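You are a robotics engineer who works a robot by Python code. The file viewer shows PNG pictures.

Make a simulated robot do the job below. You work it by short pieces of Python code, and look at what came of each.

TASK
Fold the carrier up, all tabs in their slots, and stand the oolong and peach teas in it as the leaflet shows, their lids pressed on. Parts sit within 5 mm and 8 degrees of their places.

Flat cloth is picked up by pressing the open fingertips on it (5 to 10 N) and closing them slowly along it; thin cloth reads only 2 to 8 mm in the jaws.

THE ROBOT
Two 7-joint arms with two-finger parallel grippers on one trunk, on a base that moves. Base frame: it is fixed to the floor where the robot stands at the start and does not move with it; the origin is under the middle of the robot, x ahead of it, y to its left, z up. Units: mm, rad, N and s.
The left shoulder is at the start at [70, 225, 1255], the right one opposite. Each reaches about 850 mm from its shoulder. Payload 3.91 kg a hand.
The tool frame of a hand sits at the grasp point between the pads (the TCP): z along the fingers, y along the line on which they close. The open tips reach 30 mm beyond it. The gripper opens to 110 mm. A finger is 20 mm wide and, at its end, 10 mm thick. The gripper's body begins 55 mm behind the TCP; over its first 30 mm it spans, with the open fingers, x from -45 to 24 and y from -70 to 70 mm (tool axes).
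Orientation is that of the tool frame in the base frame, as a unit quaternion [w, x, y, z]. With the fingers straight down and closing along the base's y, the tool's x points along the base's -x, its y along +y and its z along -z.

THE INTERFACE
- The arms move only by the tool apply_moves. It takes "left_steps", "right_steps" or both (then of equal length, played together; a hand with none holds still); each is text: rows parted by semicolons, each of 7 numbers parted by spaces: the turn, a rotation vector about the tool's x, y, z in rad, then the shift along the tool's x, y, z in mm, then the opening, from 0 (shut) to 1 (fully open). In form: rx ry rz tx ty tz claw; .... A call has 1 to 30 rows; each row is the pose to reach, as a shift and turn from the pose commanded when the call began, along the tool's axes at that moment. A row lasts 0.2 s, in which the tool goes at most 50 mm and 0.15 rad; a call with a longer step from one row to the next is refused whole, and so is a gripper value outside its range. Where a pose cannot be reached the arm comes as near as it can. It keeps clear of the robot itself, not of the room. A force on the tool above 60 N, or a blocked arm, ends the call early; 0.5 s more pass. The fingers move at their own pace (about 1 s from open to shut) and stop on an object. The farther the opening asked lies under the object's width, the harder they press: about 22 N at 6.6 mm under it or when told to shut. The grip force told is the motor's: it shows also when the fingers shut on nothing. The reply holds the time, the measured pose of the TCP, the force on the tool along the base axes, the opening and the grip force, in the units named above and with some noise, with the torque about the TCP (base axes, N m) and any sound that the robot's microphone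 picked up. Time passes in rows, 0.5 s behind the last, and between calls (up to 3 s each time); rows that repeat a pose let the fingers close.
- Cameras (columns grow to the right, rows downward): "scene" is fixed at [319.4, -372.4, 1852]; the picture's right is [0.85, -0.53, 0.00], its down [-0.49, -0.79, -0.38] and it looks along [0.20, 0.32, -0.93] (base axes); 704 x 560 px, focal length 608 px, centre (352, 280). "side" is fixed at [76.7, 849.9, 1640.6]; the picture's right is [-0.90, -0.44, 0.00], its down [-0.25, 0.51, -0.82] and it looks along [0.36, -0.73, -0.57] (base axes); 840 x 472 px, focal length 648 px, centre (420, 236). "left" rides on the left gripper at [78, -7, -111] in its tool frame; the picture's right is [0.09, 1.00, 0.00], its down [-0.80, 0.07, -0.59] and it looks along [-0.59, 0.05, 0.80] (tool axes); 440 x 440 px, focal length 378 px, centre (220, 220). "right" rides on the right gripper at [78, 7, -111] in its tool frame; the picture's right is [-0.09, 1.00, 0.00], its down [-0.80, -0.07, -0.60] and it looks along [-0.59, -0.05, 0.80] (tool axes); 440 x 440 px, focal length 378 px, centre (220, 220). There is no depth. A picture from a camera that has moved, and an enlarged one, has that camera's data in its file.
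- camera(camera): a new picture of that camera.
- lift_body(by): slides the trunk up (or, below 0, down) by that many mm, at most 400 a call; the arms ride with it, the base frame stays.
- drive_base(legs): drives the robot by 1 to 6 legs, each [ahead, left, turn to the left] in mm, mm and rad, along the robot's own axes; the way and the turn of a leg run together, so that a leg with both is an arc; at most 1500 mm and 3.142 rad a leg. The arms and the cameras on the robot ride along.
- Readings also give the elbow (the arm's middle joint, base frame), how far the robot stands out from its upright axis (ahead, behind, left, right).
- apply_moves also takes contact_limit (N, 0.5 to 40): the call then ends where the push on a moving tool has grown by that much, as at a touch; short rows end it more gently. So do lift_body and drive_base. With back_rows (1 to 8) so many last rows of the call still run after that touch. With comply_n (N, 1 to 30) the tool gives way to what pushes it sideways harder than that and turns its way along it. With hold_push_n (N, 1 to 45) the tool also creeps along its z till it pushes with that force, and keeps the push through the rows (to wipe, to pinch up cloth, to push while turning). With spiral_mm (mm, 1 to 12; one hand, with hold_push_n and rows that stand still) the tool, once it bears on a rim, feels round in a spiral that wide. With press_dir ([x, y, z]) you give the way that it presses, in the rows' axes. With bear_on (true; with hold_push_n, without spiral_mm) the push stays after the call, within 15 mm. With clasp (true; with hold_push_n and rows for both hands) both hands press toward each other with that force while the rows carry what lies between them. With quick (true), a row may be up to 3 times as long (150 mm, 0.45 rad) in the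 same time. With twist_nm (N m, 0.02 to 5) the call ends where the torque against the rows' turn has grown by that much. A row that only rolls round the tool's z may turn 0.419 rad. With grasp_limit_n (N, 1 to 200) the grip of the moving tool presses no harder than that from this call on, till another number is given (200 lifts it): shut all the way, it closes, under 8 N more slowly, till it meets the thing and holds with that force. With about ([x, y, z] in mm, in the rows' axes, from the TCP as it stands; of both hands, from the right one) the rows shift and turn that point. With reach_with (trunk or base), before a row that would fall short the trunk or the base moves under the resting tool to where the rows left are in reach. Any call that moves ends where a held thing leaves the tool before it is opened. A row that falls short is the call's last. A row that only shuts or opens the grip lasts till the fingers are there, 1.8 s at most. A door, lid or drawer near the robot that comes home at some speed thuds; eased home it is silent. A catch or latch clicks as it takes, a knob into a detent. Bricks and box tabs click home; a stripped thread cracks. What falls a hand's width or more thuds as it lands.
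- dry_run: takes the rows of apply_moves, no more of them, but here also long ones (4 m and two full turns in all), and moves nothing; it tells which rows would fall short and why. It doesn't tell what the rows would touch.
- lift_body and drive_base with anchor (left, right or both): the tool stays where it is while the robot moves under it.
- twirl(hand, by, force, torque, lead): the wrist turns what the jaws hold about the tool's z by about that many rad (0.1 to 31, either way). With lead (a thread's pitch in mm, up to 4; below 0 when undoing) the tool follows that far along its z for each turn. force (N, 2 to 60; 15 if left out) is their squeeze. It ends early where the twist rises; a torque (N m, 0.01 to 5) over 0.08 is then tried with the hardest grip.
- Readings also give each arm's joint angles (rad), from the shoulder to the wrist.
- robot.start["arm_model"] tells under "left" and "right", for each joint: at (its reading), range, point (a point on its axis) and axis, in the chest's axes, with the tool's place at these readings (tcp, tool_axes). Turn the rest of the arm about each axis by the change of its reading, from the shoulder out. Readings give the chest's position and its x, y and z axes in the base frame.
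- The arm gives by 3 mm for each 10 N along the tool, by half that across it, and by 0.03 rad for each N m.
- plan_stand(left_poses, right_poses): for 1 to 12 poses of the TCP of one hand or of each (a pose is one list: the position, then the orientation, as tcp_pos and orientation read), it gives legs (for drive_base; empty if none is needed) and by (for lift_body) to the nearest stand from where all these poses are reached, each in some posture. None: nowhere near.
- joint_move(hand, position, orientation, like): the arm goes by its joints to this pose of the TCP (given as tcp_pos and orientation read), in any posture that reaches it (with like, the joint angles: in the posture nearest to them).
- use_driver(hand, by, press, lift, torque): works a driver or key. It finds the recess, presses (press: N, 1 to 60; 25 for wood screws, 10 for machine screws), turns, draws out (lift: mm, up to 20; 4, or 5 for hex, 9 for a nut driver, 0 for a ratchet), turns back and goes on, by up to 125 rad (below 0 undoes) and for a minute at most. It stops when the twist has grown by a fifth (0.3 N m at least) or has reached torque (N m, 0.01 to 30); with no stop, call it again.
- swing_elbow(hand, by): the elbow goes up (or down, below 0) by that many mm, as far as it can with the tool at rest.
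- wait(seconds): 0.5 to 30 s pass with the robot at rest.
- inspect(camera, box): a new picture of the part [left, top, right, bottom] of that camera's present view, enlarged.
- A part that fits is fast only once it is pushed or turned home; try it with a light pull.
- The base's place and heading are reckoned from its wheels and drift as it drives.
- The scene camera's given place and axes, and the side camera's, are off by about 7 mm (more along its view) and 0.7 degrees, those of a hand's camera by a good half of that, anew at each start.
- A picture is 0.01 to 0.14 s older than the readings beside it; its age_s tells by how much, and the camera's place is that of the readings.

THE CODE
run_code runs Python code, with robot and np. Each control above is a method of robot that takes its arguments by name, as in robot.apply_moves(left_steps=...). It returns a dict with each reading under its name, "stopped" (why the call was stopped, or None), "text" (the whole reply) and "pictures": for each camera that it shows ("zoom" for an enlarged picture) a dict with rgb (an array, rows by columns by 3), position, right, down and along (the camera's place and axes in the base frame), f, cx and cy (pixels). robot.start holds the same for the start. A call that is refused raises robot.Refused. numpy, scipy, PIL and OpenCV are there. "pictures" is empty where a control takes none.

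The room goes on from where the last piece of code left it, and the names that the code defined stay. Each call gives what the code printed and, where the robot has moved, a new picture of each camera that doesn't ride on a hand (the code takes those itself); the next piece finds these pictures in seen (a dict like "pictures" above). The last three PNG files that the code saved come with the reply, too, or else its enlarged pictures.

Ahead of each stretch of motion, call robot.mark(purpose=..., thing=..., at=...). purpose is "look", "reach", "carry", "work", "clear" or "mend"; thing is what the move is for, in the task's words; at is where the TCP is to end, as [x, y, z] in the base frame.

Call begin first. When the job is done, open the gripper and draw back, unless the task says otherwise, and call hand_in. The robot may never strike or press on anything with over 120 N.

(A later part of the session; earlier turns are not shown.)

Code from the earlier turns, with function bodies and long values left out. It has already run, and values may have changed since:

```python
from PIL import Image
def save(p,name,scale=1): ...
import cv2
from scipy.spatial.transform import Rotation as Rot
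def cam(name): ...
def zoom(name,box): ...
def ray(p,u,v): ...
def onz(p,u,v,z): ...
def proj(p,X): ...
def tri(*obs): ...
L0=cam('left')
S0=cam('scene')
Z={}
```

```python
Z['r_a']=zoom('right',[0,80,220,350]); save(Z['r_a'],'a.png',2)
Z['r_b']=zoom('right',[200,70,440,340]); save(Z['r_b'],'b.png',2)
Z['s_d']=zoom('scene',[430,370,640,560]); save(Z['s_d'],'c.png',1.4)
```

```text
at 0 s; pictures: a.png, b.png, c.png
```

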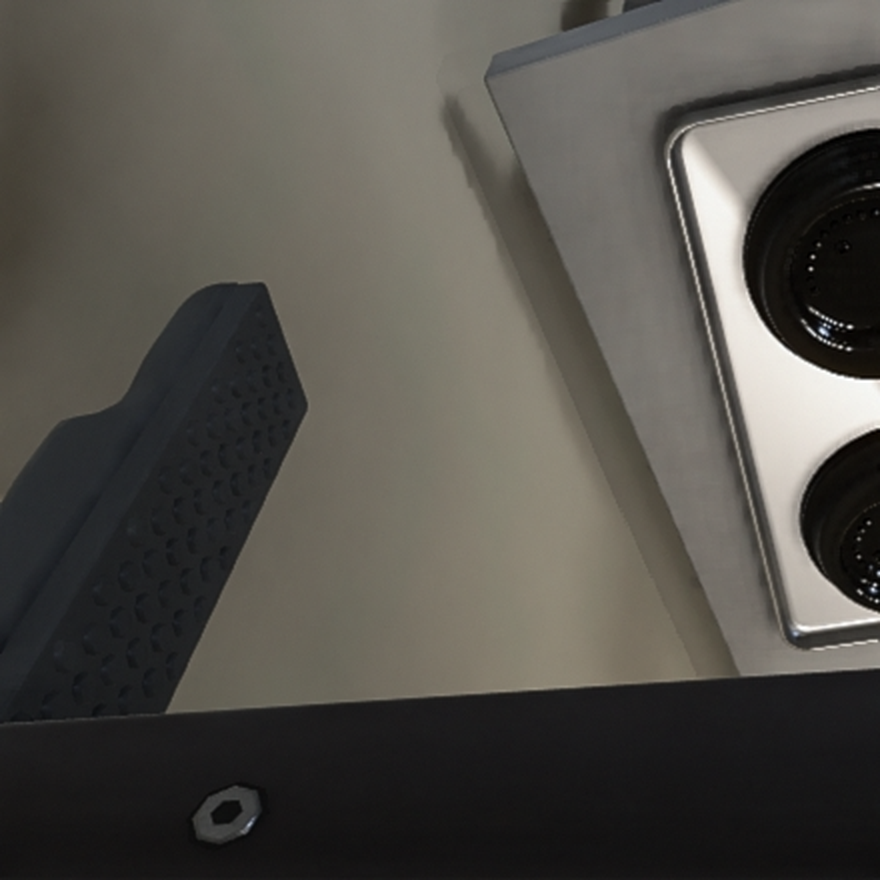

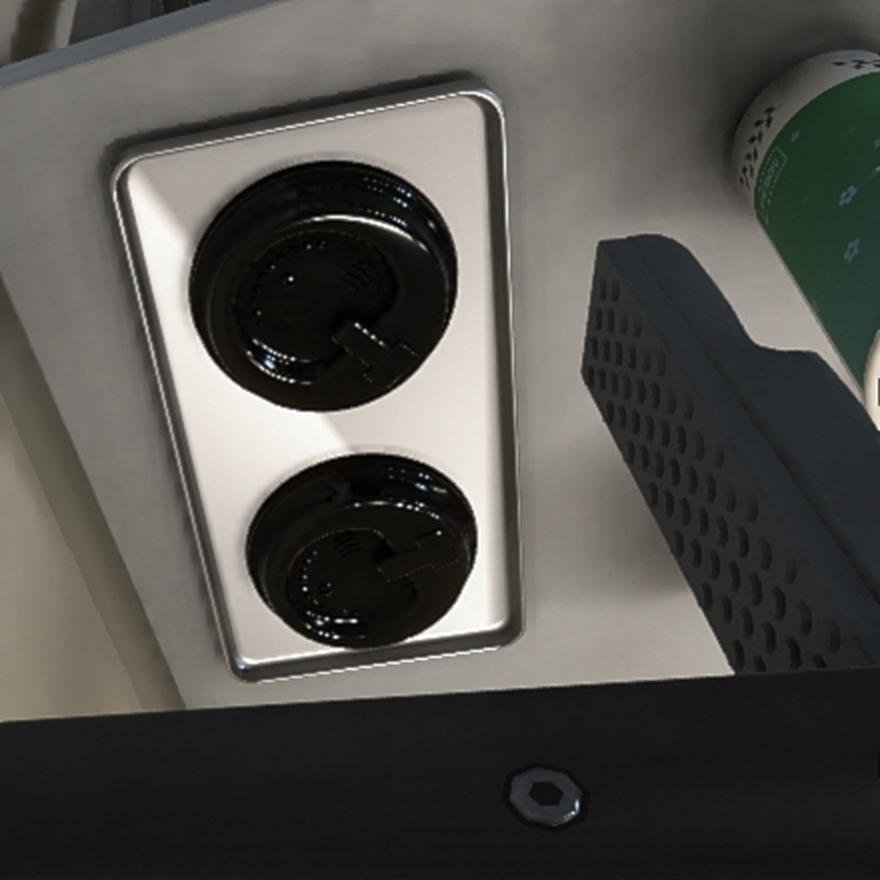

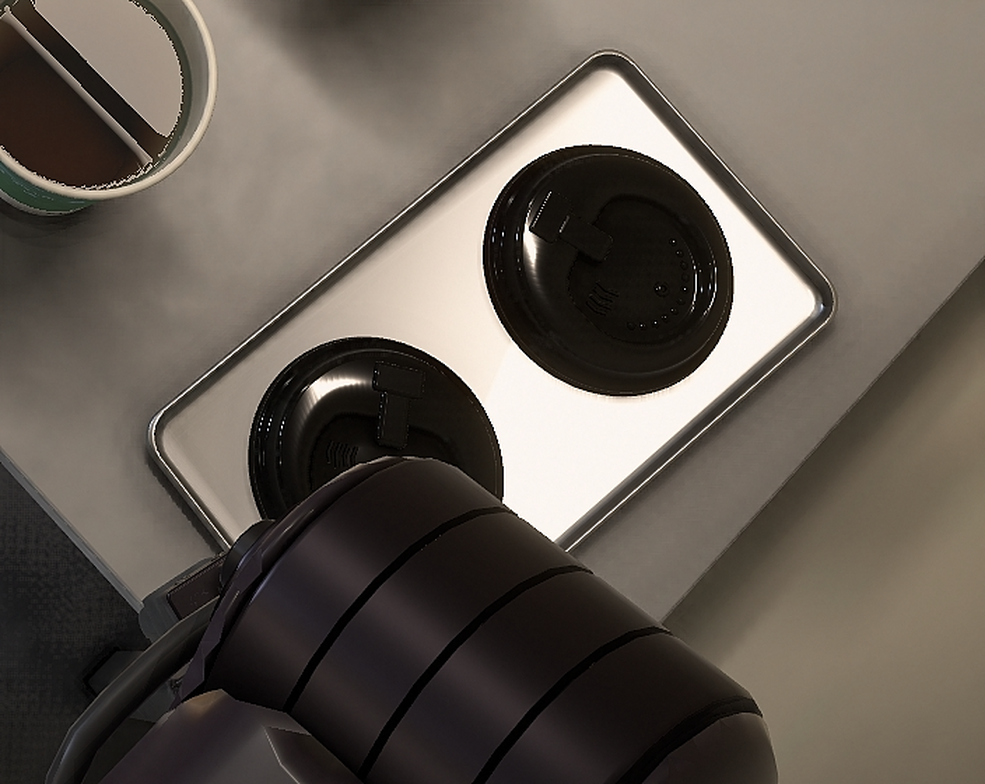

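```python
from scipy.optimize import least_squares
def q2R(q): return Rot.from_quat([q[1],q[2],q[3],q[0]]).as_matrix()
def R2q(R):
    q=Rot.from_matrix(R).as_quat(); return [q[3],q[0],q[1],q[2]]
st=robot.start
H0={'left':(np.array(st['left_tcp_pos']),q2R(st['left_orientation'])),'right':(np.array(st['right_tcp_pos']),q2R(st['right_orientation']))}
OBS=[]  # (cam, pic, u, v, id, sigma_px)
def add(c,p,s,d,sig=1.0):
    pp={k:v for k,v in p.items() if k!='rgb'}
    for k,(u,v) in d.items(): OBS.append((c,pp,(u+.5)/s,(v+.5)/s,k,sig))
add('scene',Z['s_a'],1.4,dict(base_nR=(249,569),flapR_root_n=(298,527),flapR_n=(469,710),tabR_root_n=(585,607),tabR_tip_n=(637,623),tabR_tip_f=(714,555),tabR_root_f=(702,503),flapR_f=(812,404),flapR_root_f=(644,231),topR_n=(836,61),topR_n2=(905,60),s1_nl=(150,398),s1_fl=(164,386),s1_fr=(249,477),s1_nr=(235,489)))
add('scene',Z['s_b'],1.4,dict(base_nL=(174,556),flapL_root_n=(220,515),flapL_n=(76,359),tabL_root_n=(187,272),tabL_tip_n=(180,230),tabL_tip_f=(256,172),tabL_root_f=(301,185),flapL_f=(411,103),flapL_root_f=(558,251),topL_n=(753,104),topL_n2=(762,46),s4_nl=(247,573),s4_fl=(261,562),s4_fr=(339,645),s4_nr=(325,656)))
add('scene',Z['s_c'],1.4,dict(farL=(249,12),farR=(717,435),topR_f=(599,538),topR_f2=(596,582),topR_n2=(409,744),topR_n=(359,744),sR_ni=(436,670),sR_fi=(517,600),sR_fo=(526,609),sR_no=(445,679)))
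add('side',Z['d_a'],1.3,dict(base_nL=(811,296),flapL_root_n=(741,284),flapL_n=(681,491),tabL_root_n=(512,459),tabL_tip_n=(469,492),tabL_tip_f=(354,471),tabL_root_f=(340,424),flapL_f=(176,392),flapL_root_f=(254,197),s4_fr=(787,131),s4_nr=(808,134),s4_nl=(780,232),s4_fl=(759,229)))
add('side',Z['d_b'],1.3,dict(topL_n=(610,492),topL_n2=(532,520),sL_fi=(250,414),sL_ni=(433,447),sL_no=(426,464),sL_fo=(242,431)))
add('side',Z['d_c'],1.3,dict(farR=(113,175),topR_f=(255,197),topR_f2=(296,185),topR_n2=(517,219),topR_n=(540,243),flapR_root_f=(706,267),flapR_f=(743,177),tabR_root_f=(833,189),tabR_tip_f=(854,176),tabR_tip_n=(915,184),tabR_root_n=(924,204),flapR_n=(1017,218),flapR_root_n=(991,313),base_nR=(1029,320),sR_fo=(351,208),sR_no=(447,222),sR_ni=(443,230),sR_fi=(347,216)))
add('left',Z['l_a'],2,dict(flapR_f=(170,187),tabR_root_f=(112,13),flapR_root_f=(416,157),topR_n=(483,428),topR_n2=(453,477),topR_f2=(522,770),topR_f=(567,799),sR_no=(505,568),sR_ni=(523,566),sR_fi=(550,690),sR_fo=(534,691)))
add('left',Z['l_b'],2,dict(flapL_root_f=(741,19),topL_n=(693,318),topL_n2=(729,360),sL_ni=(659,467),sL_no=(677,466),sL_fo=(657,600),sL_fi=(639,602)))
add('left',Z['l_c'],2,dict(farR=(122,433),topR_f=(89,279)))
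# tool-fixed: ('T',posekey,kind,sx,sy)
POSES={'L0':H0['left'],'R0':H0['right']}
T=lambda h,k,sx,sy:('T',h,k,sx,sy)
add('left',Z['l_a'],2,{T('L0','tip',1,-1):(216,538),T('L0','tip',-1,-1):(237,702)},2)
add('left',Z['l_b'],2,{T('L0','tip',1,1):(543,630),T('L0','tip',-1,1):(491,781)},2)
add('left',L0,2,{T('L0','b1',1,-1):(198,587),T('L0','b1',1,1):(731,618)},1.5)
add('right',Z['r_a'],2,{T('R0','tip',1,-1):(265,283),T('R0','tip',-1,-1):(308,407),T('R0','b1',1,-1):(227,813)},2)
add('right',Z['r_b'],2,{T('R0','tip',1,1):(599,241),T('R0','tip',-1,1):(581,373),T('R0','b1',1,1):(545,796)},2)
add('side',Z['d_lf'],1,{T('L0','tip',1,-1):(473,252),T('L0','tip',-1,-1):(413,239),T('L0','fs',-1,1):(204,195),T('L0','fs',1,1):(241,204),T('L0','b2',1,1):(348,123),T('L0','b1',1,1):(385,89),T('L0','b1',1,-1):(468,13)},1.5)
add('side',Z['d_rf'],1,{T('R0','tip',1,-1):(430,338),T('R0','tip',-1,-1):(376,330),T('R0','fs',-1,1):(307,231),T('R0','fs',1,1):(338,236),T('R0','b2',1,1):(417,176),T('R0','b1',1,1):(433,160),T('R0','b1',1,-1):(475,114),T('R0','b2',1,-1):(489,101)},1.5)
add('scene',Z['s_lf'],1,{T('L0','fs',1,-1):(309,277),T('L0','fs',-1,-1):(363,248),T('L0','b2',1,-1):(146,168),T('L0','b1',1,-1):(84,77)},1.5)
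add('scene',Z['s_d'],1.4,{'F_vent':(661,289)},1.5); add('right',Z['r_b'],2,{'F_vent':(325,589)},1.5); add('side',Z['d_lf'],1,{'F_vent':(518,158)},2)
CAMS=['scene','side','left','right']
COR={c:np.zeros(6) for c in CAMS}
def fix(p,c,cor=None):
    cor=COR[c] if cor is None else cor
    M=np.stack([p['right'],p['down'],p['along']],1)
    U,_,Vt=np.linalg.svd(M);M=U@Vt
    M2=M@Rot.from_rotvec(cor[3:]).as_matrix()
    q=dict(p); q['position']=np.array(p['position'])+M@cor[:3]; q['right'],q['down'],q['along']=M2[:,0],M2[:,1],M2[:,2]
    return q
ZT_PRIOR=None
def ba(verbose=True):
    global PT,ZC,TK
    ids=sorted({o[4] for o in OBS if isinstance(o[4],str)})
    pl=[i for i in ids if not i.startswith('F_')]; fr=[i for i in ids if i.startswith('F_')]
    x0=[np.concatenate([COR[c] for c in CAMS]),[850.],[10,55,30, 5.5,72,-38, 24,30,-48, 24,55,-48]]
    for i in pl:
        o=[o for o in OBS if o[4]==i][0]; x0.append(onz(fix(o[1],o[0]),o[2],o[3],850)[:2])
    for i in fr:
        x0.append(tri(*[(fix(o[1],o[0]),o[2],o[3]) for o in OBS if o[4]==i])[0])
    pk=list(POSES); x0.append(np.zeros(3*len(pk)))
    x0=np.concatenate(x0)
    def unpack(x):
        cor={c:x[6*i:6*i+6] for i,c in enumerate(CAMS)}; z=x[24]
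        tk=dict(tip=x[25:28],fs=x[28:31],b1=x[31:34],b2=x[34:37]); P={};n=37
        for i in pl: P[i]=np.array([x[n],x[n+1],z]);n+=2
        for i in fr: P[i]=x[n:n+3];n+=3
        dp={k:x[n+3*j:n+3*j+3] for j,k in enumerate(pk)}
        return cor,z,tk,P,dp
    def res(x):
        cor,z,tk,P,dp=unpack(x); r=[]; cache={}
        for c,p,u,v,i,s in OBS:
            if isinstance(i,str): X=P[i]
            else:
                t,R=POSES[i[1]]; X=t+R@(tk[i[2]]*[i[3],i[4],1])
                if c in('scene','side'): X=X+dp[i[1]]
            if id(p) not in cache: cache[id(p)]=fix(p,c,cor[c])
            r.extend((proj(cache[id(p)],X)-[u,v])/s)
        for c in CAMS:
            k=1 if c in('scene','side') else .6
            r.extend(cor[c][:3]/(np.array([5,5,8])*k)); r.extend(cor[c][3:]/(.009*k))
        r.extend((tk['tip']-[10,55,30])/[.7,.4,.5]); r.append((tk['b1'][0]-24)/1.5); r.append(tk['b1'][0]-tk['b2'][0]); r.append(tk['b1'][2]-tk['b2'][2])
        for k in pk: r.extend(dp[k]/.5)
        if ZT_PRIOR: r.append((z-ZT_PRIOR)/.4)
        return np.array(r)
    s=least_squares(res,x0,loss='soft_l1',f_scale=2,x_scale='jac')
    cor,ZC,TK,PT,dp=unpack(s.x)
    for c in CAMS: COR[c]=cor[c].copy()
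    r=res(s.x); e=np.hypot(r[0:2*len(OBS):2],r[1:2*len(OBS):2])
    cov=np.linalg.inv(s.jac.T@s.jac); sd=np.sqrt(np.diag(cov))
    if verbose:
        for c in CAMS: print(c,cor[c][:3].round(1),np.degrees(cor[c][3:]).round(2))
        print('z',ZC,sd[24],{k:v.round(1) for k,v in TK.items()},'rms',np.sqrt((e**2).mean()),'sd pt',sd[37:41].round(2))
        for j in np.argsort(-e)[:6]: print(OBS[j][0],OBS[j][4],e[j].round(1))
ba()
for k in PT: print(k,PT[k].round(1))
```

```text
scene [-4.7  0.4 -2.9] [ 0.   -0.89 -1.13]
side [-1.9  0.   0.8] [-0.16 -0.17  0.18]
left [-2.5  1.  -1.3] [-0.33  0.4  -0.04]
right [ 2.9 -3.6 -1. ] [-0.27 -0.31  0.24]
z 852.0348965383541 1.1383927001590175 {'tip': array([ 9.7, 55.9, 30. ]), 'fs': array([  5.5,  71.7, -49. ]), 'b1': array([ 23.2,  25.3, -64.3]), 'b2': array([ 23.1,  46.2, -64.3])} rms 0.6023130117450659 sd pt [0.73 0.71 0.53 0.63]
side ('T', 'R0', 'b1', 1, -1) 1.9
side ('T', 'R0', 'tip', 1, -1) 1.7
side flapL_root_f 1.7
left topR_n2 1.4
side ('T', 'R0', 'b1', 1, 1) 1.3
left flapL_root_f 1.1
base_nL [346.7 157.3 852. ]
base_nR [395.3 -73.6 852. ]
farL [693.  230.3 852. ]
farR [741.3  -0.9 852. ]
flapL_f [453.  239.3 852. ]
flapL_n [349.4 217.3 852. ]
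flapL_root_f [465.  183.4 852. ]
flapL_root_n [361.1 161.  852. ]
flapR_f [ 525.  -105.4  852. ]
flapR_n [ 421.5 -127.4  852. ]
flapR_root_f [513.6 -49.5 852. ]
flapR_root_n [409.4 -70.8 852. ]
s1_fl [399.6 -25.6 852. ]
s1_fr [405.8 -54.7 852. ]
s1_nl [395.5 -26.5 852. ]
s1_nr [401.7 -55.6 852. ]
s4_fl [364.1 144.9 852. ]
s4_fr [370.3 115.7 852. ]
s4_nl [359.8 143.8 852. ]
s4_nr [366.  114.7 852. ]
sL_fi [600.6 208.3 852. ]
sL_fo [599.4 212.9 852. ]
sL_ni [563.5 200.3 852. ]
sL_no [562.4 204.7 852. ]
sR_fi [648.  -18.2 852. ]
sR_fo [648.9 -22.7 852. ]
sR_ni [611.1 -26.  852. ]
sR_no [612.  -30.6 852. ]
tabL_root_f [418.8 232.2 852. ]
tabL_root_n [383.5 224.9 852. ]
tabL_tip_f [410.7 241.7 852. ]
tabL_tip_n [387.3 236.4 852. ]
tabR_root_f [ 491.1 -112.9  852. ]
tabR_root_n [ 456.  -120.1  852. ]
tabR_tip_f [ 487.1 -124.6  852. ]
tabR_tip_n [ 464.  -129.5  852. ]
topL_n [526.5 195.3 852. ]
topL_n2 [536.  208.4 852. ]
topR_f [684.6 -12.8 852. ]
topR_f2 [675.  -26.1 852. ]
topR_n [574.8 -35.7 852. ]
topR_n2 [588.9 -44.  852. ]
F_vent [ 677.1 -438.3  868.5]
at 0 s; pictures: none, as the robot has not moved
```

```python
a=PT['farL']-PT['base_nL']+PT['farR']-PT['base_nR']; b=(PT['base_nL']-PT['base_nR'])+(PT['farL']-PT['farR'])+PT['flapL_f']-PT['flapR_f']
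th=(np.arctan2(a[1],a[0])+np.arctan2(b[1],b[0])-np.pi/2)/2
print(np.degrees(np.arctan2(a[1],a[0])),np.degrees(np.arctan2(b[1],b[0]))-90)
U=np.array([np.cos(th),np.sin(th),0]);V=np.array([-np.sin(th),np.cos(th),0]);W=np.array([0,0,1.])
O=(PT['base_nL']+PT['base_nR'])/2; print(O,np.degrees(th))
for k in PT: print(k,np.round([(PT[k]-O)@U,(PT[k]-O)@V],1))
def topview(p,z,ur,vr,s,O_=None):
    O_=O if O_ is None else O_
    uu,vv=np.meshgrid(np.arange(ur[1],ur[0],-1/s),np.arange(vr[1],vr[0],-1/s),indexing='ij')
    X=O_+uu[...,None]*U+vv[...,None]*V; X[...,2]=z
    px=proj(p,X).astype(np.float32)-.5
    im=cv2.remap(np.ascontiguousarray(p['rgb']),px[...,0],px[...,1],cv2.INTER_CUBIC)
    return im
im=topview(fix(S0,'scene'),849,(-100,560),(-700,450),0.9)
for u in range(-100,560,100):
    y=int((560-u)*.9); cv2.line(im,(0,y),(im.shape[1],y),(0,255,255),1); cv2.putText(im,str(u),(2,y-2),0,.45,(0,255,255))
for v in range(-700,450,100):
    x=int((450-v)*.9); cv2.line(im,(x,0),(x,im.shape[0]),(0,255,255),1); cv2.putText(im,str(v),(x+2,12),0,.45,(0,255,255))
Image.fromarray(im).save('a.png')
Z['s_cups']=zoom('scene',[395,285,565,435]); save(Z['s_cups'],'b.png',1.4)
Z['d_cups']=zoom('side',[370,130,530,240]); save(Z['d_cups'],'c.png',1.3)
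```

```text
11.884594480255341 11.816537216059388
[371.00887231  41.85966712 852.03489654] 11.850565848157368
base_nL [ -0. 118.]
base_nR [   0. -118.]
farL [353.8 118.3]
farR [ 353.6 -117.9]
flapL_f [120.8 176.4]
flapL_n [ 14.9 176.1]
flapL_root_f [121.1 119.2]
flapL_root_n [ 14.8 118.7]
flapR_f [ 120.4 -175.8]
flapR_n [  14.7 -176. ]
flapR_root_f [ 120.8 -118.7]
flapR_root_n [  14.5 -118.1]
s1_fl [ 14.2 -71.9]
s1_fr [  14.2 -101.6]
s1_nl [  9.9 -72. ]
s1_nr [  10.  -101.6]
s4_fl [ 14.4 102.2]
s4_fr [14.5 72.4]
s4_nl [ 10.  102.1]
s4_nr [10.  72.3]
sL_fi [258.9 115.8]
sL_fo [258.7 120.5]
sL_ni [220.9 115.5]
sL_no [220.8 120.1]
sR_fi [ 258.8 -115.7]
sR_fo [ 258.7 -120.3]
sR_ni [ 221.  -115.7]
sR_no [ 221.  -120.4]
tabL_root_f [ 85.9 176.5]
tabL_root_n [ 49.8 176.6]
tabL_tip_f [ 79.9 187.4]
tabL_tip_n [ 55.9 187.1]
tabR_root_f [  85.7 -176.1]
tabR_root_n [  49.9 -176. ]
tabR_tip_f [  79.4 -186.8]
tabR_tip_n [  55.8 -186.8]
topL_n [183.6 118.2]
topL_n2 [195.7 129.1]
topR_f [ 295.7 -117.9]
topR_f2 [ 283.5 -129. ]
topR_n [ 183.5 -117.8]
topR_n2 [ 195.6 -128.7]
F_vent [ 201.  -532.8]
at 0 s; pictures: a.png, b.png, c.png
```

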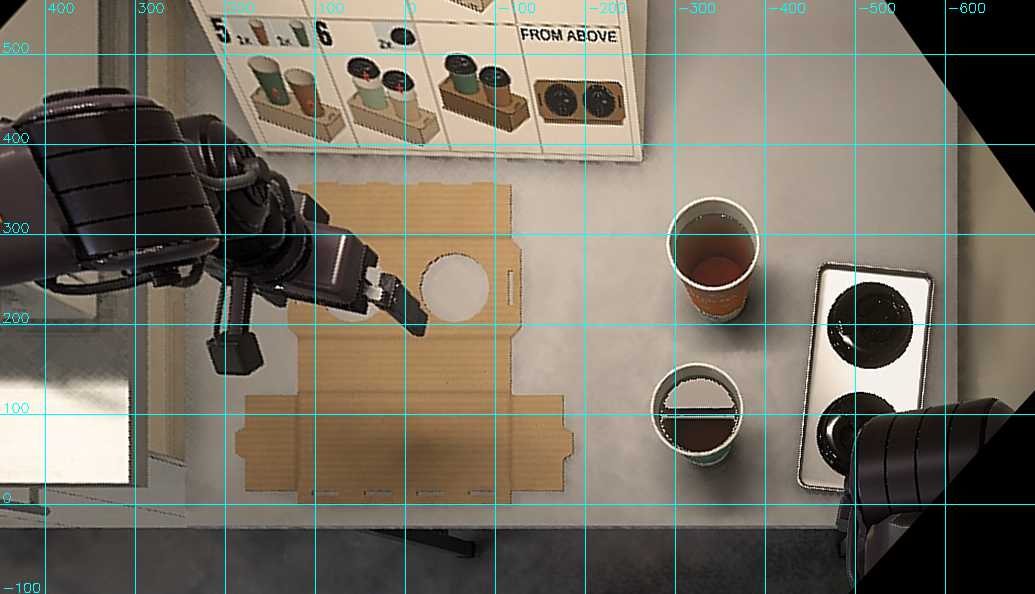

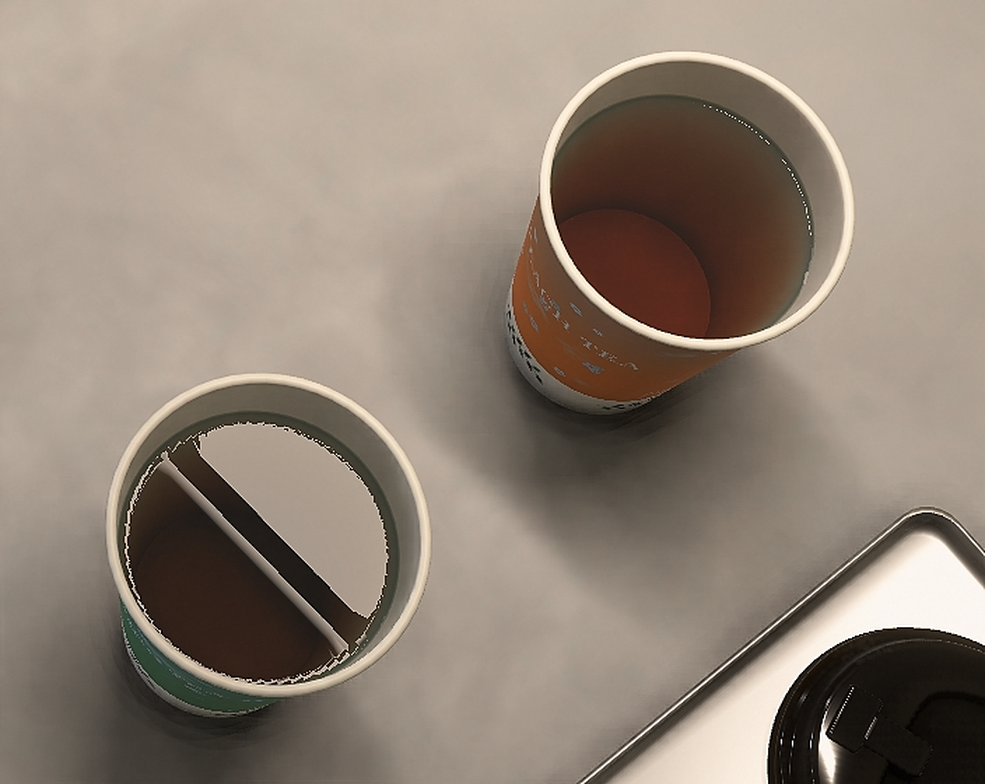

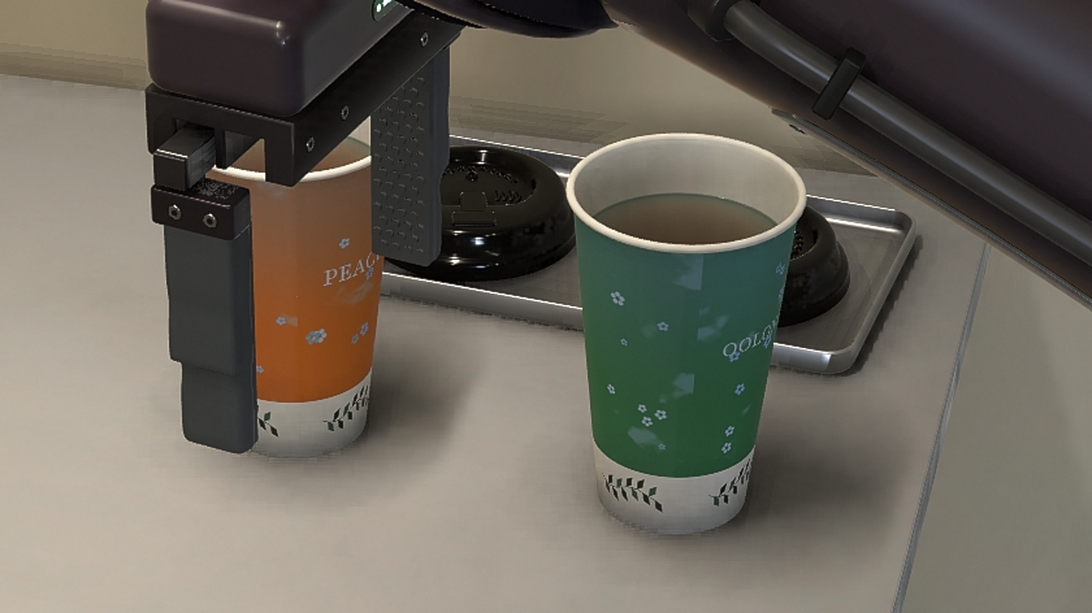

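```python
from scipy.spatial.transform import Slerp
from scipy.interpolate import CubicSpline, PchipInterpolator
ZT=849.2
def C(u,v,h): 
    p=O+u*U+v*V; p[2]=ZT+h; return p
def toC(p): 
    d=np.array(p)-O; return np.array([d@U,d@V,p[2]-ZT])
def rv(ax,deg): return Rot.from_rotvec(np.array(ax)*np.radians(deg)).as_matrix()
def ori(yaw=0,aU=0,aV=0):
    # fingers down, closing along V; yaw about W, then lean about U and V (deg)
    return rv(V,aV)@rv(U,aU)@rv(W,yaw)@np.stack([-U,V,-W],1)
Rdown=np.diag([-1.,1,-1])
CMD={'left':[np.array(st['left_tcp_pos']),Rdown.copy(),1.0],'right':[np.array(st['right_tcp_pos']),Rdown.copy(),1.0]}
LAST=st
def rows_txt(h,poses):
    p0,R0,_=CMD[h]; out=[]
    for p,R,g in poses:
        r=Rot.from_matrix(R0.T@R).as_rotvec(); t=R0.T@(np.array(p)-p0)
        out.append(' '.join(['%.5f'%x for x in r]+['%.2f'%x for x in t]+['%.4f'%np.clip(g,0,1)]))
    return '; '.join(out)
def path(h,wps,n=None,vmax=42,wmax=.125,start=None,ease=True):
    w=[start or CMD[h]]+list(wps)
    P=np.array([x[0] for x in w],float); Rs=Rot.from_matrix([x[1] for x in w]); G=np.array([x[2] for x in w],float)
    seg=np.maximum(np.linalg.norm(np.diff(P,axis=0),axis=1)/vmax,(Rs[:-1].inv()*Rs[1:]).magnitude()/wmax); seg=np.maximum(seg,1e-3)
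    s=np.r_[0,np.cumsum(seg)]
    fp=PchipInterpolator(s,P); fr=Slerp(s,Rs)
    n0=n or max(2,int(np.ceil(s[-1]))+1)
    for N in range(n0,n0+40):
        t=np.arange(1,N+1)/N
        if ease:
            k=min(2.5,N/2)/N; tt=np.linspace(0,1,401); vel=np.minimum(1,np.minimum(tt,1-tt)/k+.15); c=np.r_[0,np.cumsum((vel[1:]+vel[:-1])/2)]; t=np.interp(t,tt,c/c[-1])
        ss=np.clip(t*s[-1],0,s[-1]); pp=fp(ss); rr=fr(ss); gg=np.interp(ss,s,G)
        dp=np.linalg.norm(np.diff(np.vstack([P[0],pp]),axis=0),axis=1).max()
        ra=Rot.concatenate([Rs[0],rr]); dr=(ra[:-1].inv()*ra[1:]).magnitude().max()
        if dp<=min(49,vmax*1.15) and dr<=min(.147,wmax*1.15): break
    return [(pp[i],rr[i].as_matrix(),gg[i]) for i in range(N)]
def meas(h,r=None):
    r=r or LAST; return np.array(r[h+'_tcp_pos']),q2R(r[h+'_orientation'])
def show(r):
    print('t',r['t'],'stopped:',r['stopped'])
    for h in('left','right'):
        p,R=meas(h,r); F=np.array(r[h+'_wrist_force'])
        print(' ',h,'tcpC',toC(p).round(1),'err',np.round([(p-CMD[h][0])@a for a in (U,V,W)],1),'rot',np.round(np.degrees(Rot.from_matrix(R@CMD[h][1].T).as_rotvec())@np.stack([U,V,W],1),2),'F',np.round([F@U,F@V,F[2]],1),'w',r[h+'_gripper_width'],'gf',r[h+'_grasp_force'])
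    known=('t:','left_','right_','trunk','robot x','stands','chest')
    for l in r['text'].split('\n'):
        if not l.startswith(known): print('  |',l)
def go(left=None,right=None,dry=False,quiet=False,**kw):
    global LAST
    d={k:v for k,v in(('left',left),('right',right)) if v}
    n=max(len(v) for v in d.values())
    d={k:list(v)+[v[-1]]*(n-len(v)) for k,v in d.items()}
    a={k+'_steps':rows_txt(k,v) for k,v in d.items()}
    if dry:
        r=robot.dry_run(**a); print(n,'rows:',r['text']); return r
    r=robot.apply_moves(**a,**kw); LAST=r
    for k,v in d.items():
        if r['stopped'] or 'hold_push_n' in kw or 'comply_n' in kw:
            p,R=meas(k,r); CMD[k]=[p,v[-1][1] if np.allclose(v[-1][1],CMD[k][1],atol=1e-4) else R,v[-1][2]]
        else: CMD[k]=[np.array(v[-1][0]),v[-1][1],v[-1][2]]
    if not quiet: show(r)
    return r
# cups: rim circles from both fixed cameras
Sc=fix(Z['s_cups'],'scene');Dc=fix(Z['d_cups'],'side')
def fitcirc(obs,x0,r=None):
    def f(x):
        return np.concatenate([[np.linalg.norm(onz(p,(u+.5)/s,(v+.5)/s,x[2])[:2]-x[:2])-x[3] for u,v in pts] for p,s,pts in obs])
    s=least_squares(f,x0); return s.x,np.abs(s.fun).max()
g=fitcirc([(Sc,1.4,[(107,525),(255,374),(431,545),(285,698),(155,417),(380,422),(385,658),(158,646)]),(Dc,1.3,[(566,190),(682,133),(806,196),(692,252)])],[500,-280,985,45])
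o=fitcirc([(Sc,1.4,[(539,190),(680,51),(854,212),(712,351),(584,92),(802,98),(811,313),(591,303)]),(Dc,1.3,[(250,181),(315,181),(360,170)])],[680,-250,985,45])
print(g,toC(g[0][:3]),o,toC(o[0][:3]))
Rr=ori(0,3); print('right tool z',Rr[:,2]@V, 'y up',Rr[2,1])
Rl=ori()
go(left=path('left',[(C(68,95,45),Rl,1)]),right=path('right',[(C(68,-200,215),ori(),1),(C(68,-136,50),Rr,1)]),dry=True)
```

```text
(array([ 510.52828316, -270.16450374,  984.56407769,   44.99408322]), np.float64(1.1170978221161647)) [  72.46852754 -334.02554052  135.36407769] (array([ 669.91193228, -252.0901921 ,  983.02456234,   44.94927523]), np.float64(0.9827638760502282)) [ 232.16689643 -349.06745938  133.82456234]
right tool z 0.05233595624294382 y up 0.05233595624294382
16 rows: right hand would fall short: row 11, 12, 13, 14, 15, 16 (row 11: joint 1, 2, 5 at its end (1 is at the shoulder); short by 11.0 mm and 0.0 rad; another posture of the arm reaches the last pose; with reach_with the robot looks for a place from which the rows are in reach)
at 0 s; pictures: scene, side
```

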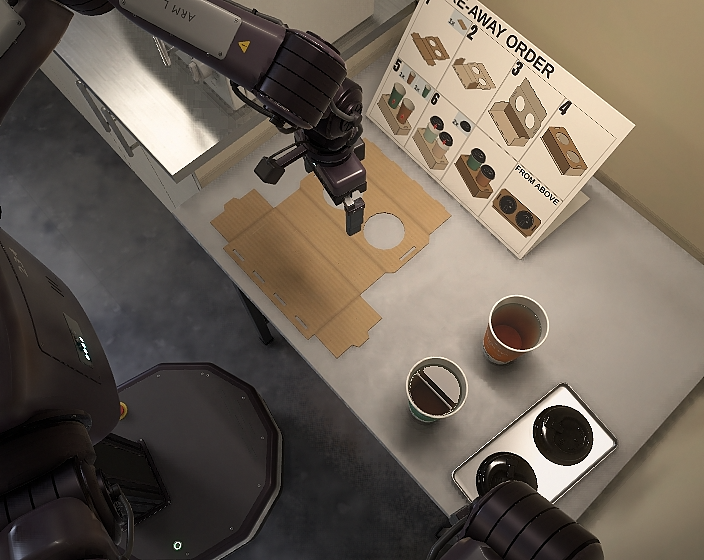

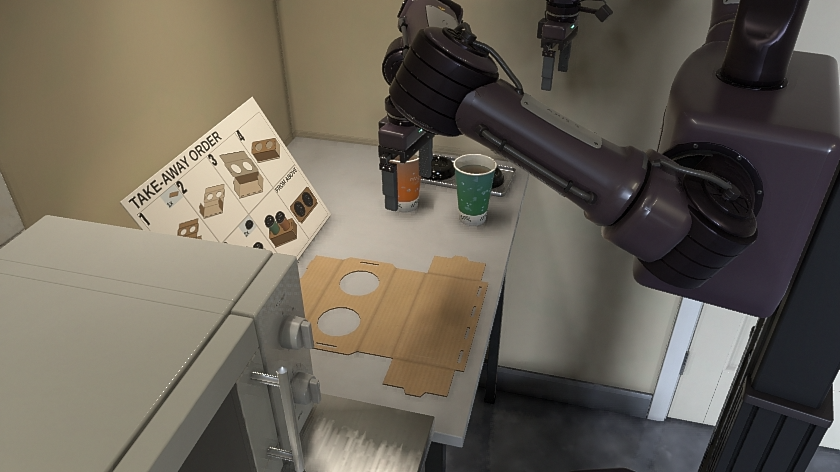

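```python
AM=st['arm_model']
def chest(r=None):
    r=r or LAST; return np.array(r['chest position']),np.array(r['chest axes']).T
def fk(h,q,ch=None,pts=False):
    m=AM[h]; c,A=ch or chest(); R=np.eye(3);t=np.zeros(3);J=[];ax=[]
    for i in range(7):
        a=np.array(m['axis'][i]);a=a/np.linalg.norm(a);p=np.array(m['point'][i])
        J.append(c+A@(R@p+t)); ax.append(A@R@a)
        Ri=Rot.from_rotvec(a*(q[i]-m['at'][i])).as_matrix(); t=R@(p-Ri@p)+t; R=R@Ri
    P=c+A@(R@np.array(m['tcp'])+t); Rt=A@R@np.array(m['tool_axes']).T
    return (P,Rt,np.array(J),np.array(ax)) if pts else (P,Rt)
def ik(h,p,R,q0,ch=None,wc=0.0,wq=.5):
    rg=np.array(AM[h]['range']); mid=rg.mean(1); half=(rg[:,1]-rg[:,0])/2
    q0=np.clip(q0,rg[:,0]+1e-3,rg[:,1]-1e-3)
    def f(q):
        P,Rt=fk(h,q,ch); return np.r_[P-p,300*Rot.from_matrix(Rt@R.T).as_rotvec(),wq*(q-q0),wc*((q-mid)/half)**3]
    s=least_squares(f,q0,bounds=(rg[:,0],rg[:,1]),max_nfev=60); return s.x,np.linalg.norm(s.fun[:6])
for h in('left','right'):
    P,R=fk(h,st[h+'_joint angles']); print(P.round(1),st[h+'_tcp_pos'])
rng=np.random.default_rng(0)
def sols(h,p,R,ch=None,n=14):
    rg=np.array(AM[h]['range']); out=[]
    for i in range(n):
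        q,e=ik(h,p,R,rng.uniform(rg[:,0],rg[:,1])*.8,ch,wc=2,wq=0.01)
        if e<1.5 and not any(np.abs(q-o).max()<.25 for o in out): out.append(q)
    for q in out: print('   ',q.round(2),'elbow',fk(h,q,ch,True)[2][3].round(0))
    return out
for nm,h,p,R in[('R above','right',C(68,-200,240),ori()),('R flap','right',C(68,-132,30),Rr),('R flap end','right',C(68,-95,60),Rr),('R hold tilt','right',C(14,-50,25),ori(0,0,-45)),('L hold','left',C(68,95,33),ori()),('L far +90','left',C(302,55,30),ori(90)),('L far -90','left',C(302,55,30),ori(-90))]:
    print(nm); sols(h,p,R)
```

```text
[ 507.    30.7 1110.9] [511.6, 26.9, 1108.9]
[ 414.  -478.9 1140.2] [417.7, -481.5, 1139.7]
R above
    [ 2.26  0.5  -2.16  1.8  -1.22  0.53  2.57] elbow [ 286. -354. 1418.]
    [-1.08  2.57  1.25  1.75 -1.45  0.39  2.5 ] elbow [ 305. -371. 1371.]
R flap
    [ 0.22 -0.   -0.46  1.72  0.42 -1.93 -0.14] elbow [ 153. -214.  965.]
    [ 1.57  0.42 -1.93  1.61 -1.16  0.01  2.56] elbow [ 352. -328. 1246.]
R flap end
    [ 1.65  0.32 -1.95  1.64 -1.17  0.08  2.68] elbow [ 360. -301. 1271.]
    [ 0.27 -0.03 -0.55  1.74  0.39 -2.   -0.03] elbow [ 167. -204.  970.]
R hold tilt
    [ 0.62  0.56 -1.7   2.06  0.88 -1.26  0.65] elbow [ 222. -367. 1037.]
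    [-0.12  0.23 -1.02  2.04  1.01 -0.93 -0.24] elbow [  44. -276.  959.]
    [ 0.83  0.61 -1.82  2.09  0.49 -1.31  1.14] elbow [ 256. -379. 1076.]
    [ 1.67 -0.03 -2.32  2.04 -1.05 -0.99 -2.85] elbow [ 370. -202. 1270.]
L hold
    [ 0.03  0.12 -0.35  1.97  0.33 -1.97  0.25] elbow [ 98. 256. 956.]
    [ 1.57  0.67 -1.93  1.87 -1.22 -0.11  2.97] elbow [ 317.  397. 1246.]
L far +90
    [ 0.82 -0.11 -0.14  0.81  0.43 -1.64  1.53] elbow [ 302.  190. 1065.]
    [ 1.49 -0.19  2.34  0.42  1.1   0.66 -0.21] elbow [ 365.  183. 1217.]
    [ 1.54 -0.02 -2.44  0.53 -1.    0.7  -2.16] elbow [ 369.  209. 1230.]
    [ 0.8  -0.08 -0.07  0.86 -0.09 -1.66  1.97] elbow [ 298.  201. 1059.]
    [ 1.02 -0.22 -0.    0.48  1.05 -1.44  0.92] elbow [ 330.  160. 1117.]
L far -90
    [ 1.57 -0.22  2.5   0.58  0.94  0.73  2.74] elbow [ 365.  171. 1238.]
    [ 1.06  0.03 -0.15  0.44 -1.09 -1.41 -0.24] elbow [ 341.  232. 1123.]
    [ 1.53 -0.02 -2.41  0.49 -1.04  0.68  0.93] elbow [ 369.  206. 1226.]
    [ 0.83 -0.06 -0.01  0.8  -0.49 -1.64 -0.83] elbow [ 305.  209. 1067.]
    [ 0.82 -0.11 -0.14  0.81  0.42 -1.64 -1.6 ] elbow [ 301.  190. 1065.]
at 0 s; pictures: none, as the robot has not moved
```

```python
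q0=np.array(st['right_joint angles'])
for tgt in [C(68,-190,240),C(68,-160,200)]:
    q1,e=ik('right',tgt,ori(),np.array([2.1,.55,-2.1,1.8,-1.25,.45,2.55]),wc=1); print(q1.round(2),e)
    for t in np.linspace(0,1,11):
        P,R,J,_=fk('right',q0+(q1-q0)*t,pts=True); print(' ',toC(P).round(0),'z',R[:,2].round(2),'elbow',J[3].round(0))
ql=np.array([1.57,.67,-1.93,1.87,-1.22,-.11,2.9])
for nm,p,R in [('hold',C(68,95,33),ori()),('flapL',C(68,132,30),ori(0,-3)),('flapL end',C(68,95,60),ori(0,-3)),('far',C(302,55,30),ori(-90,0,3)),('up',C(80,55,240),ori(-90)),('over',C(0,55,120),ori(-90)),('over2',C(-40,55,90),ori(-90))]:
    q,e=ik('left',p,R,ql,wc=1.0); print(nm,q.round(2),round(e,1),fk('left',q,pts=True)[2][3:6].round(0).tolist())
```

```text
[ 2.25  0.49 -2.13  1.79 -1.23  0.52  2.59] 0.0030666517412391704
  [ -65. -518.  291.] z [ 0.  0. -1.] elbow [ 121. -476. 1409.]
  [ -90. -529.  261.] z [ 0.06  0.15 -0.99] elbow [  85. -501. 1369.]
  [ -89. -510.  222.] z [ 0.11  0.32 -0.94] elbow [  71. -517. 1320.]
  [ -65. -466.  190.] z [ 0.12  0.47 -0.87] elbow [  80. -524. 1271.]
  [ -28. -404.  173.] z [ 0.09  0.59 -0.8 ] elbow [ 111. -521. 1234.]
  [   9. -332.  174.] z [ 0.01  0.66 -0.75] elbow [ 156. -509. 1215.]
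  [  36. -262.  186.] z [-0.07  0.66 -0.75] elbow [ 207. -489. 1219.]
  [  49. -204.  200.] z [-0.15  0.58 -0.8 ] elbow [ 254. -462. 1246.]
  [  54. -169.  211.] z [-0.17  0.44 -0.88] elbow [ 287. -428. 1293.]
  [  58. -164.  221.] z [-0.12  0.24 -0.96] elbow [ 300. -390. 1352.]
  [  68. -190.  240.] z [ 0.  0. -1.] elbow [ 290. -349. 1416.]
[ 2.12  0.43 -2.09  1.79 -1.2   0.43  2.67] 0.0033656653387041336
  [ -65. -518.  291.] z [ 0.  0. -1.] elbow [ 121. -476. 1409.]
  [ -90. -529.  257.] z [ 0.06  0.15 -0.99] elbow [  86. -502. 1368.]
  [ -89. -510.  214.] z [ 0.1   0.31 -0.95] elbow [  73. -518. 1317.]
  [ -65. -465.  178.] z [ 0.11  0.46 -0.88] elbow [  83. -524. 1267.]
  [ -28. -401.  157.] z [ 0.08  0.58 -0.81] elbow [ 114. -520. 1227.]
  [  10. -326.  154.] z [ 0.01  0.64 -0.76] elbow [ 160. -507. 1206.]
  [  36. -251.  163.] z [-0.08  0.64 -0.76] elbow [ 212. -485. 1206.]
  [  49. -189.  175.] z [-0.15  0.57 -0.81] elbow [ 261. -455. 1230.]
  [  53. -148.  182.] z [-0.17  0.43 -0.88] elbow [ 298. -419. 1273.]
  [  57. -138.  188.] z [-0.12  0.24 -0.96] elbow [ 317. -378. 1330.]
  [  68. -160.  200.] z [-0.  0. -1.] elbow [ 313. -334. 1392.]
hold [ 1.56  0.67 -1.93  1.87 -1.22 -0.11  2.97] 0.0 [[317.0, 397.0, 1245.0], [426.0, 152.0, 1147.0], [418.0, 149.0, 1072.0]]
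flapL [ 1.52  0.85 -1.89  1.94 -1.19 -0.14  2.84] 0.0 [[283.0, 438.0, 1236.0], [417.0, 204.0, 1143.0], [408.0, 195.0, 1069.0]]
flapL end [ 1.62  0.73 -1.91  1.94 -1.22 -0.06  2.97] 0.0 [[306.0, 412.0, 1260.0], [420.0, 164.0, 1174.0], [416.0, 159.0, 1099.0]]
far [ 1.48 -0.1  -2.57  0.35 -1.02  0.89  0.94] 1.2 [[365.0, 187.0, 1210.0], [627.0, 118.0, 1119.0], [664.0, 160.0, 1069.0]]
up [ 2.28  0.49 -2.09  1.94 -1.21  0.52  1.58] 0.0 [[284.0, 353.0, 1423.0], [402.0, 105.0, 1344.0], [438.0, 112.0, 1279.0]]
over [ 1.95  0.51 -2.05  2.17 -1.15  0.12  1.81] 0.0 [[325.0, 357.0, 1346.0], [351.0, 96.0, 1234.0], [360.0, 96.0, 1159.0]]
over2 [ 1.86  0.47 -2.05  2.24 -1.14 -0.01  1.91] 0.0 [[337.0, 347.0, 1323.0], [321.0, 87.0, 1204.0], [321.0, 87.0, 1129.0]]
at 0 s; pictures: none, as the robot has not moved
```

```python
Rl=ori(-4)
robot.mark(purpose='reach',thing='carrier base, to hold it down',at=C(68,95,33).tolist())
pl=path('left',[(C(72,88,85),Rl,1),(C(68,95,38),Rl,1)])
r=go(left=pl)
print(r['text'])
L1=cam('left'); save(L1,'a.png',2)
```

```text
t 2.9 stopped: None
  left tcpC [65.5 96.3 39.1] err [-2.5  1.3  1.1] rot [-0.1   0.13 -0.05] F [-0.5 -0.2  0. ] w 109.8 gf 0.0
  right tcpC [ -62.  -521.9  290.4] err [-0.2 -0.1 -0.1] rot [ 0.11 -0.02 -0.11] F [ 0.6 -0.8  0.7] w 109.9 gf 0.1
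  | left joints allow a turn about the tool's z of: [6.109, 0.0]
t: 2.9
left_tcp_pos: [415.3, 149.5, 888.3]
left_orientation: [-0.001, -0.068, 0.998, -0.001]
left_wrist_force: [-0.4, -0.3, 0.0]
left_ft_torque: [0.0, -0.05, 0.0]
left_gripper_width: 109.8
left_grasp_force: 0.0
left_joint angles: [1.674, 0.656, -2.053, 1.922, -1.147, -0.065, 2.939]
left_elbow: [318.3, 393.3, 1272.2]
right_tcp_pos: [417.5, -481.6, 1139.6]
right_orientation: [0.0, 0.001, 1.0, 0.001]
right_wrist_force: [0.8, -0.7, 0.7]
right_ft_torque: [-0.01, -0.01, -0.01]
right_gripper_width: 109.9
right_grasp_force: 0.1
right_joint angles: [-0.202, 2.128, 0.188, 1.663, -1.464, 0.538, 1.805]
right_elbow: [118.8, -479.4, 1411.0]
left joints allow a turn about the tool's z of: [6.109, 0.0]
trunk travel left (down, up): [-750.0, 190.0]
robot x, y, heading: [3.5, -1.0, 0.002]
stands out: [473.0, 265.0, 468.0, 552.0]
chest position: [4.7, -2.1, 1255.8]
chest axes: [[1.0, 0.0, -0.0036], [0.0, 1.0, 0.0011], [0.0036, -0.0011, 1.0]]
at 3 s; pictures: scene, side, a.png
```

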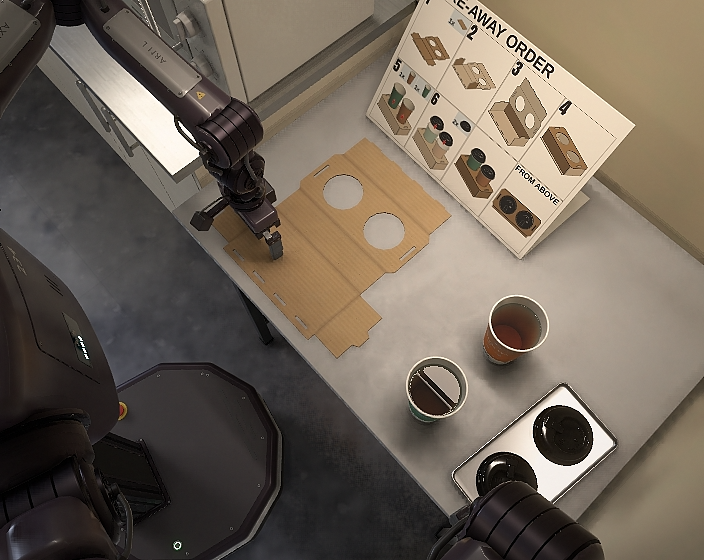

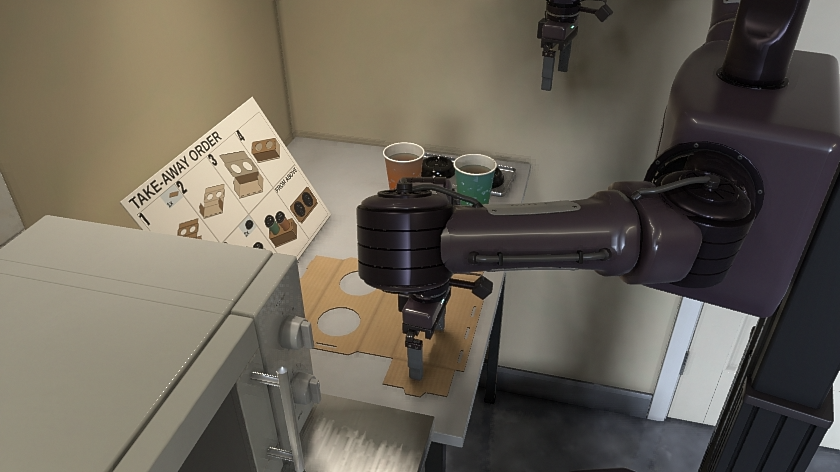

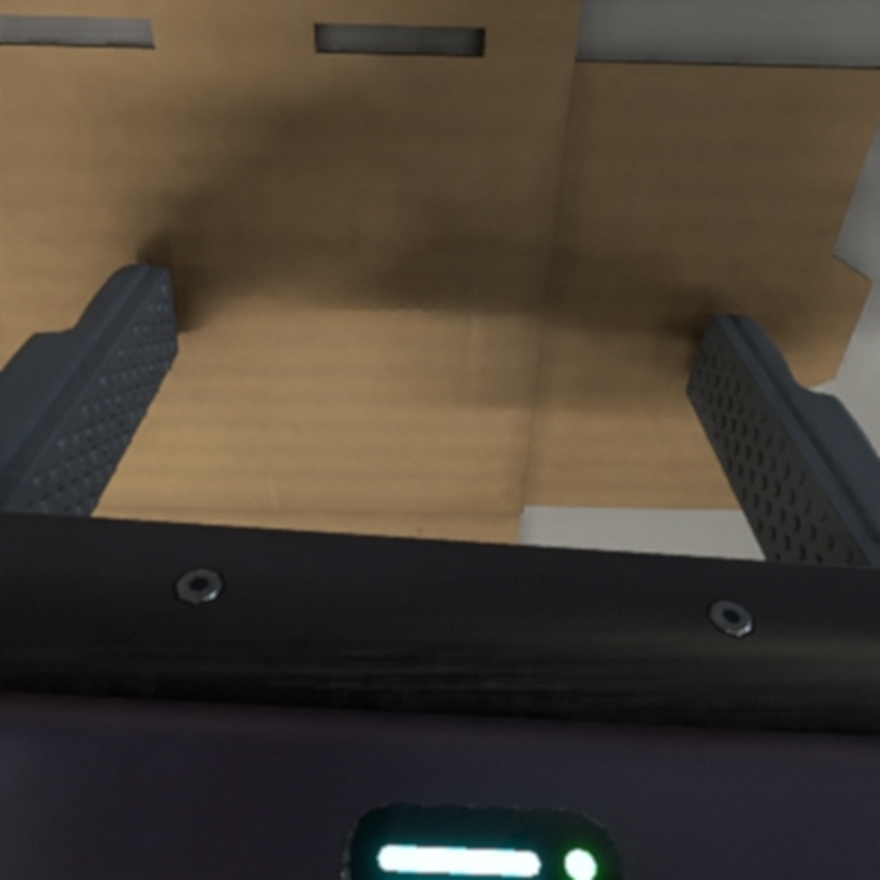

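```python
add('left',L1,2,dict(s4_nr=(314,23),s4_nl=(486,27),s4_fl=(484,57),s4_fr=(316,53),flapL_root_n=(577,60),tabL_root_n=(834,255),tabL_tip_n=(871,281),tabL_tip_f=(836,378),flapL_root_f=(524,506)),1.0)
ba()
robot.mark(purpose='work',thing='carrier base, hold it down',at=C(66,96,33).tolist())
r=go(left=[tuple(CMD['left'])]*3,hold_push_n=15,bear_on=True)
```

```text
scene [-3.7  0.9 -2.6] [ 0.04 -0.98 -1.19]
side [-0.7  0.2 -0.1] [-0.17 -0.21  0.14]
left [-2.8  1.3 -0.9] [-0.2   0.53 -0.06]
right [ 2.7 -3.5 -0.8] [-0.24 -0.25  0.22]
z 852.1534213813294 0.8537143568379616 {'tip': array([ 9.7, 55.8, 30. ]), 'fs': array([  5.5,  71.5, -48.9]), 'b1': array([ 23.3,  25.1, -64.4]), 'b2': array([ 23.1,  46.1, -64.3])} rms 0.6462344110156146 sd pt [0.42 0.38 0.45 0.45]
side ('T', 'R0', 'b1', 1, -1) 1.9
side flapL_root_f 1.9
side ('T', 'R0', 'tip', 1, -1) 1.7
left flapL_root_f 1.4
left topR_n2 1.4
left tabL_root_n 1.4
t 3.6 stopped: None
  left tcpC [66.  95.7 33.8] err [0. 0. 0.] rot [-0.02 -0.11  0.06] F [-1.5  1.4 16.6] w 109.7 gf 0.1
  right tcpC [ -62.4 -523.   290.3] err [-0.7 -1.2 -0.2] rot [ 0.09 -0.14 -0.11] F [-0.  -0.5 -0.3] w 109.9 gf 0.1
  | left joints allow a turn about the tool's z of: [6.109, -0.175]
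at 4 s; pictures: scene, side
```

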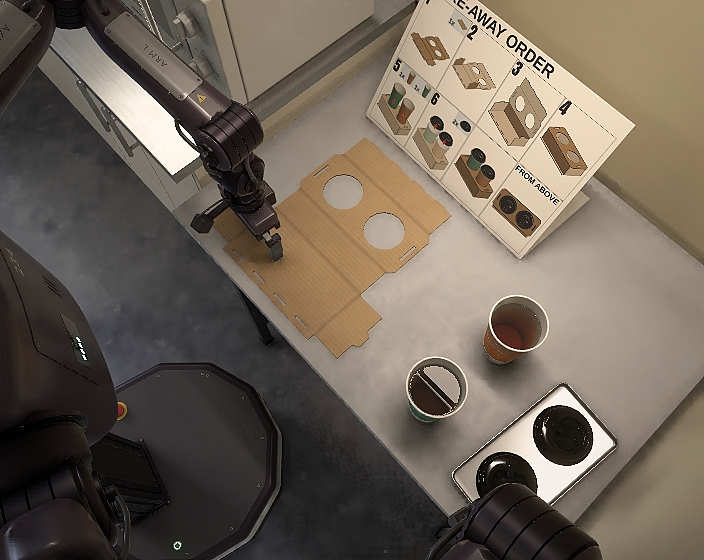

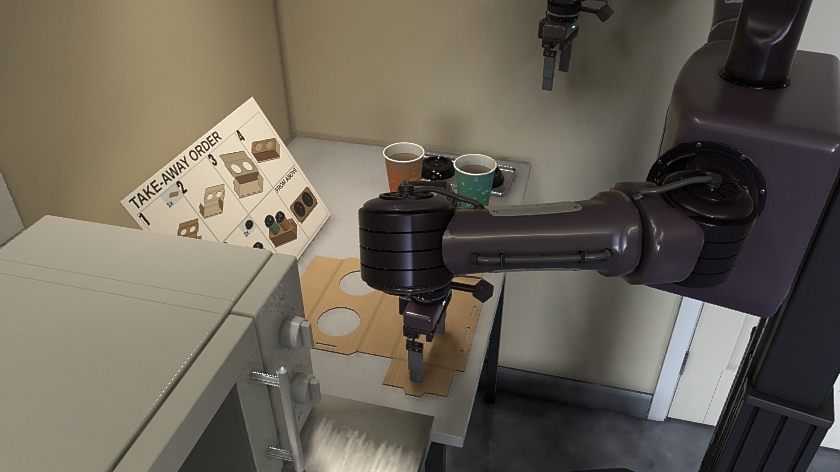

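```python
ZT=850.; ZT_PRIOR=853.; ba(False)
def reframe():
    global O,U,V,th
    a=PT['farL']-PT['base_nL']+PT['farR']-PT['base_nR']; b=(PT['base_nL']-PT['base_nR'])+(PT['farL']-PT['farR'])+PT['flapL_f']-PT['flapR_f']
    th=(np.arctan2(a[1],a[0])+np.arctan2(b[1],b[0])-np.pi/2)/2
    U=np.array([np.cos(th),np.sin(th),0]);V=np.array([-np.sin(th),np.cos(th),0]); O=(PT['base_nL']+PT['base_nR'])/2; print(O,np.degrees(th))
reframe()
tg=C(55,-170,275); Rr=ori(0,3)
q1,e=ik('right',tg,Rr,np.array([2.2,.55,-2.1,1.8,-1.25,.45,2.55]),wc=1); print(q1.round(2),e)
q0=np.array(LAST['right_joint angles'])
for t in np.linspace(0,1,11):
    P,R,J,_=fk('right',q0+(q1-q0)*t,pts=True); tips=[toC(P+R@[0,s*65,30]).round(0).tolist() for s in(-1,1)]; print(' ',toC(P).round(0),tips)
robot.mark(purpose='reach',thing='right end flap of the carrier',at=C(68,-134,30).tolist())
try:
    r=robot.joint_move(hand='right',position=tg.tolist(),orientation=[float(x) for x in R2q(Rr)],like=q1.tolist()); LAST=r
    CMD['right']=[tg,Rr,1.0]; show(r); print(r['right_joint angles'])
except robot.Refused as e: print(e)
```

```text
[370.19597664  42.17827477 852.84767371] 11.930219396087784
[ 2.31  0.49 -2.09  1.82 -1.23  0.61  2.64] 0.0031490263623439275
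  [ -67. -520.  291.] [[-80.0, -584.0, 261.0], [-53.0, -457.0, 261.0]]
  [ -90. -528.  265.] [[-111.0, -584.0, 224.0], [-64.0, -465.0, 247.0]]
  [ -88. -508.  231.] [[-110.0, -552.0, 180.0], [-54.0, -445.0, 226.0]]
  [ -61. -462.  204.] [[-82.0, -497.0, 145.0], [-27.0, -400.0, 212.0]]
  [ -23. -399.  194.] [[-40.0, -426.0, 130.0], [8.0, -337.0, 211.0]]
  [  13. -327.  201.] [[-0.0, -350.0, 134.0], [37.0, -263.0, 224.0]]
  [  38. -255.  218.] [[27.0, -280.0, 151.0], [53.0, -189.0, 241.0]]
  [  48. -195.  236.] [[41.0, -226.0, 172.0], [54.0, -126.0, 254.0]]
  [  49. -157.  249.] [[46.0, -198.0, 190.0], [48.0, -86.0, 256.0]]
  [  49. -148.  258.] [[49.0, -201.0, 210.0], [46.0, -77.0, 250.0]]
  [  55. -170.  275.] [[55.0, -233.0, 242.0], [55.0, -104.0, 248.0]]
t 9.4 stopped: None
  left tcpC [67.1 95.1 33. ] err [ 0.3 -0.1  0. ] rot [ 0.02  0.11 -0.05] F [-1.4  1.5 14.9] w 109.8 gf 0.0
  right tcpC [  55.  -169.5  275.1] err [-0.   0.5  0.1] rot [-0.23  0.05  0.13] F [-0.5 -0.1  0.1] w 109.9 gf 0.1
[2.335, 0.499, -2.1, 1.85, -1.218, 0.62, 2.653]
at 9 s; pictures: scene, side
```

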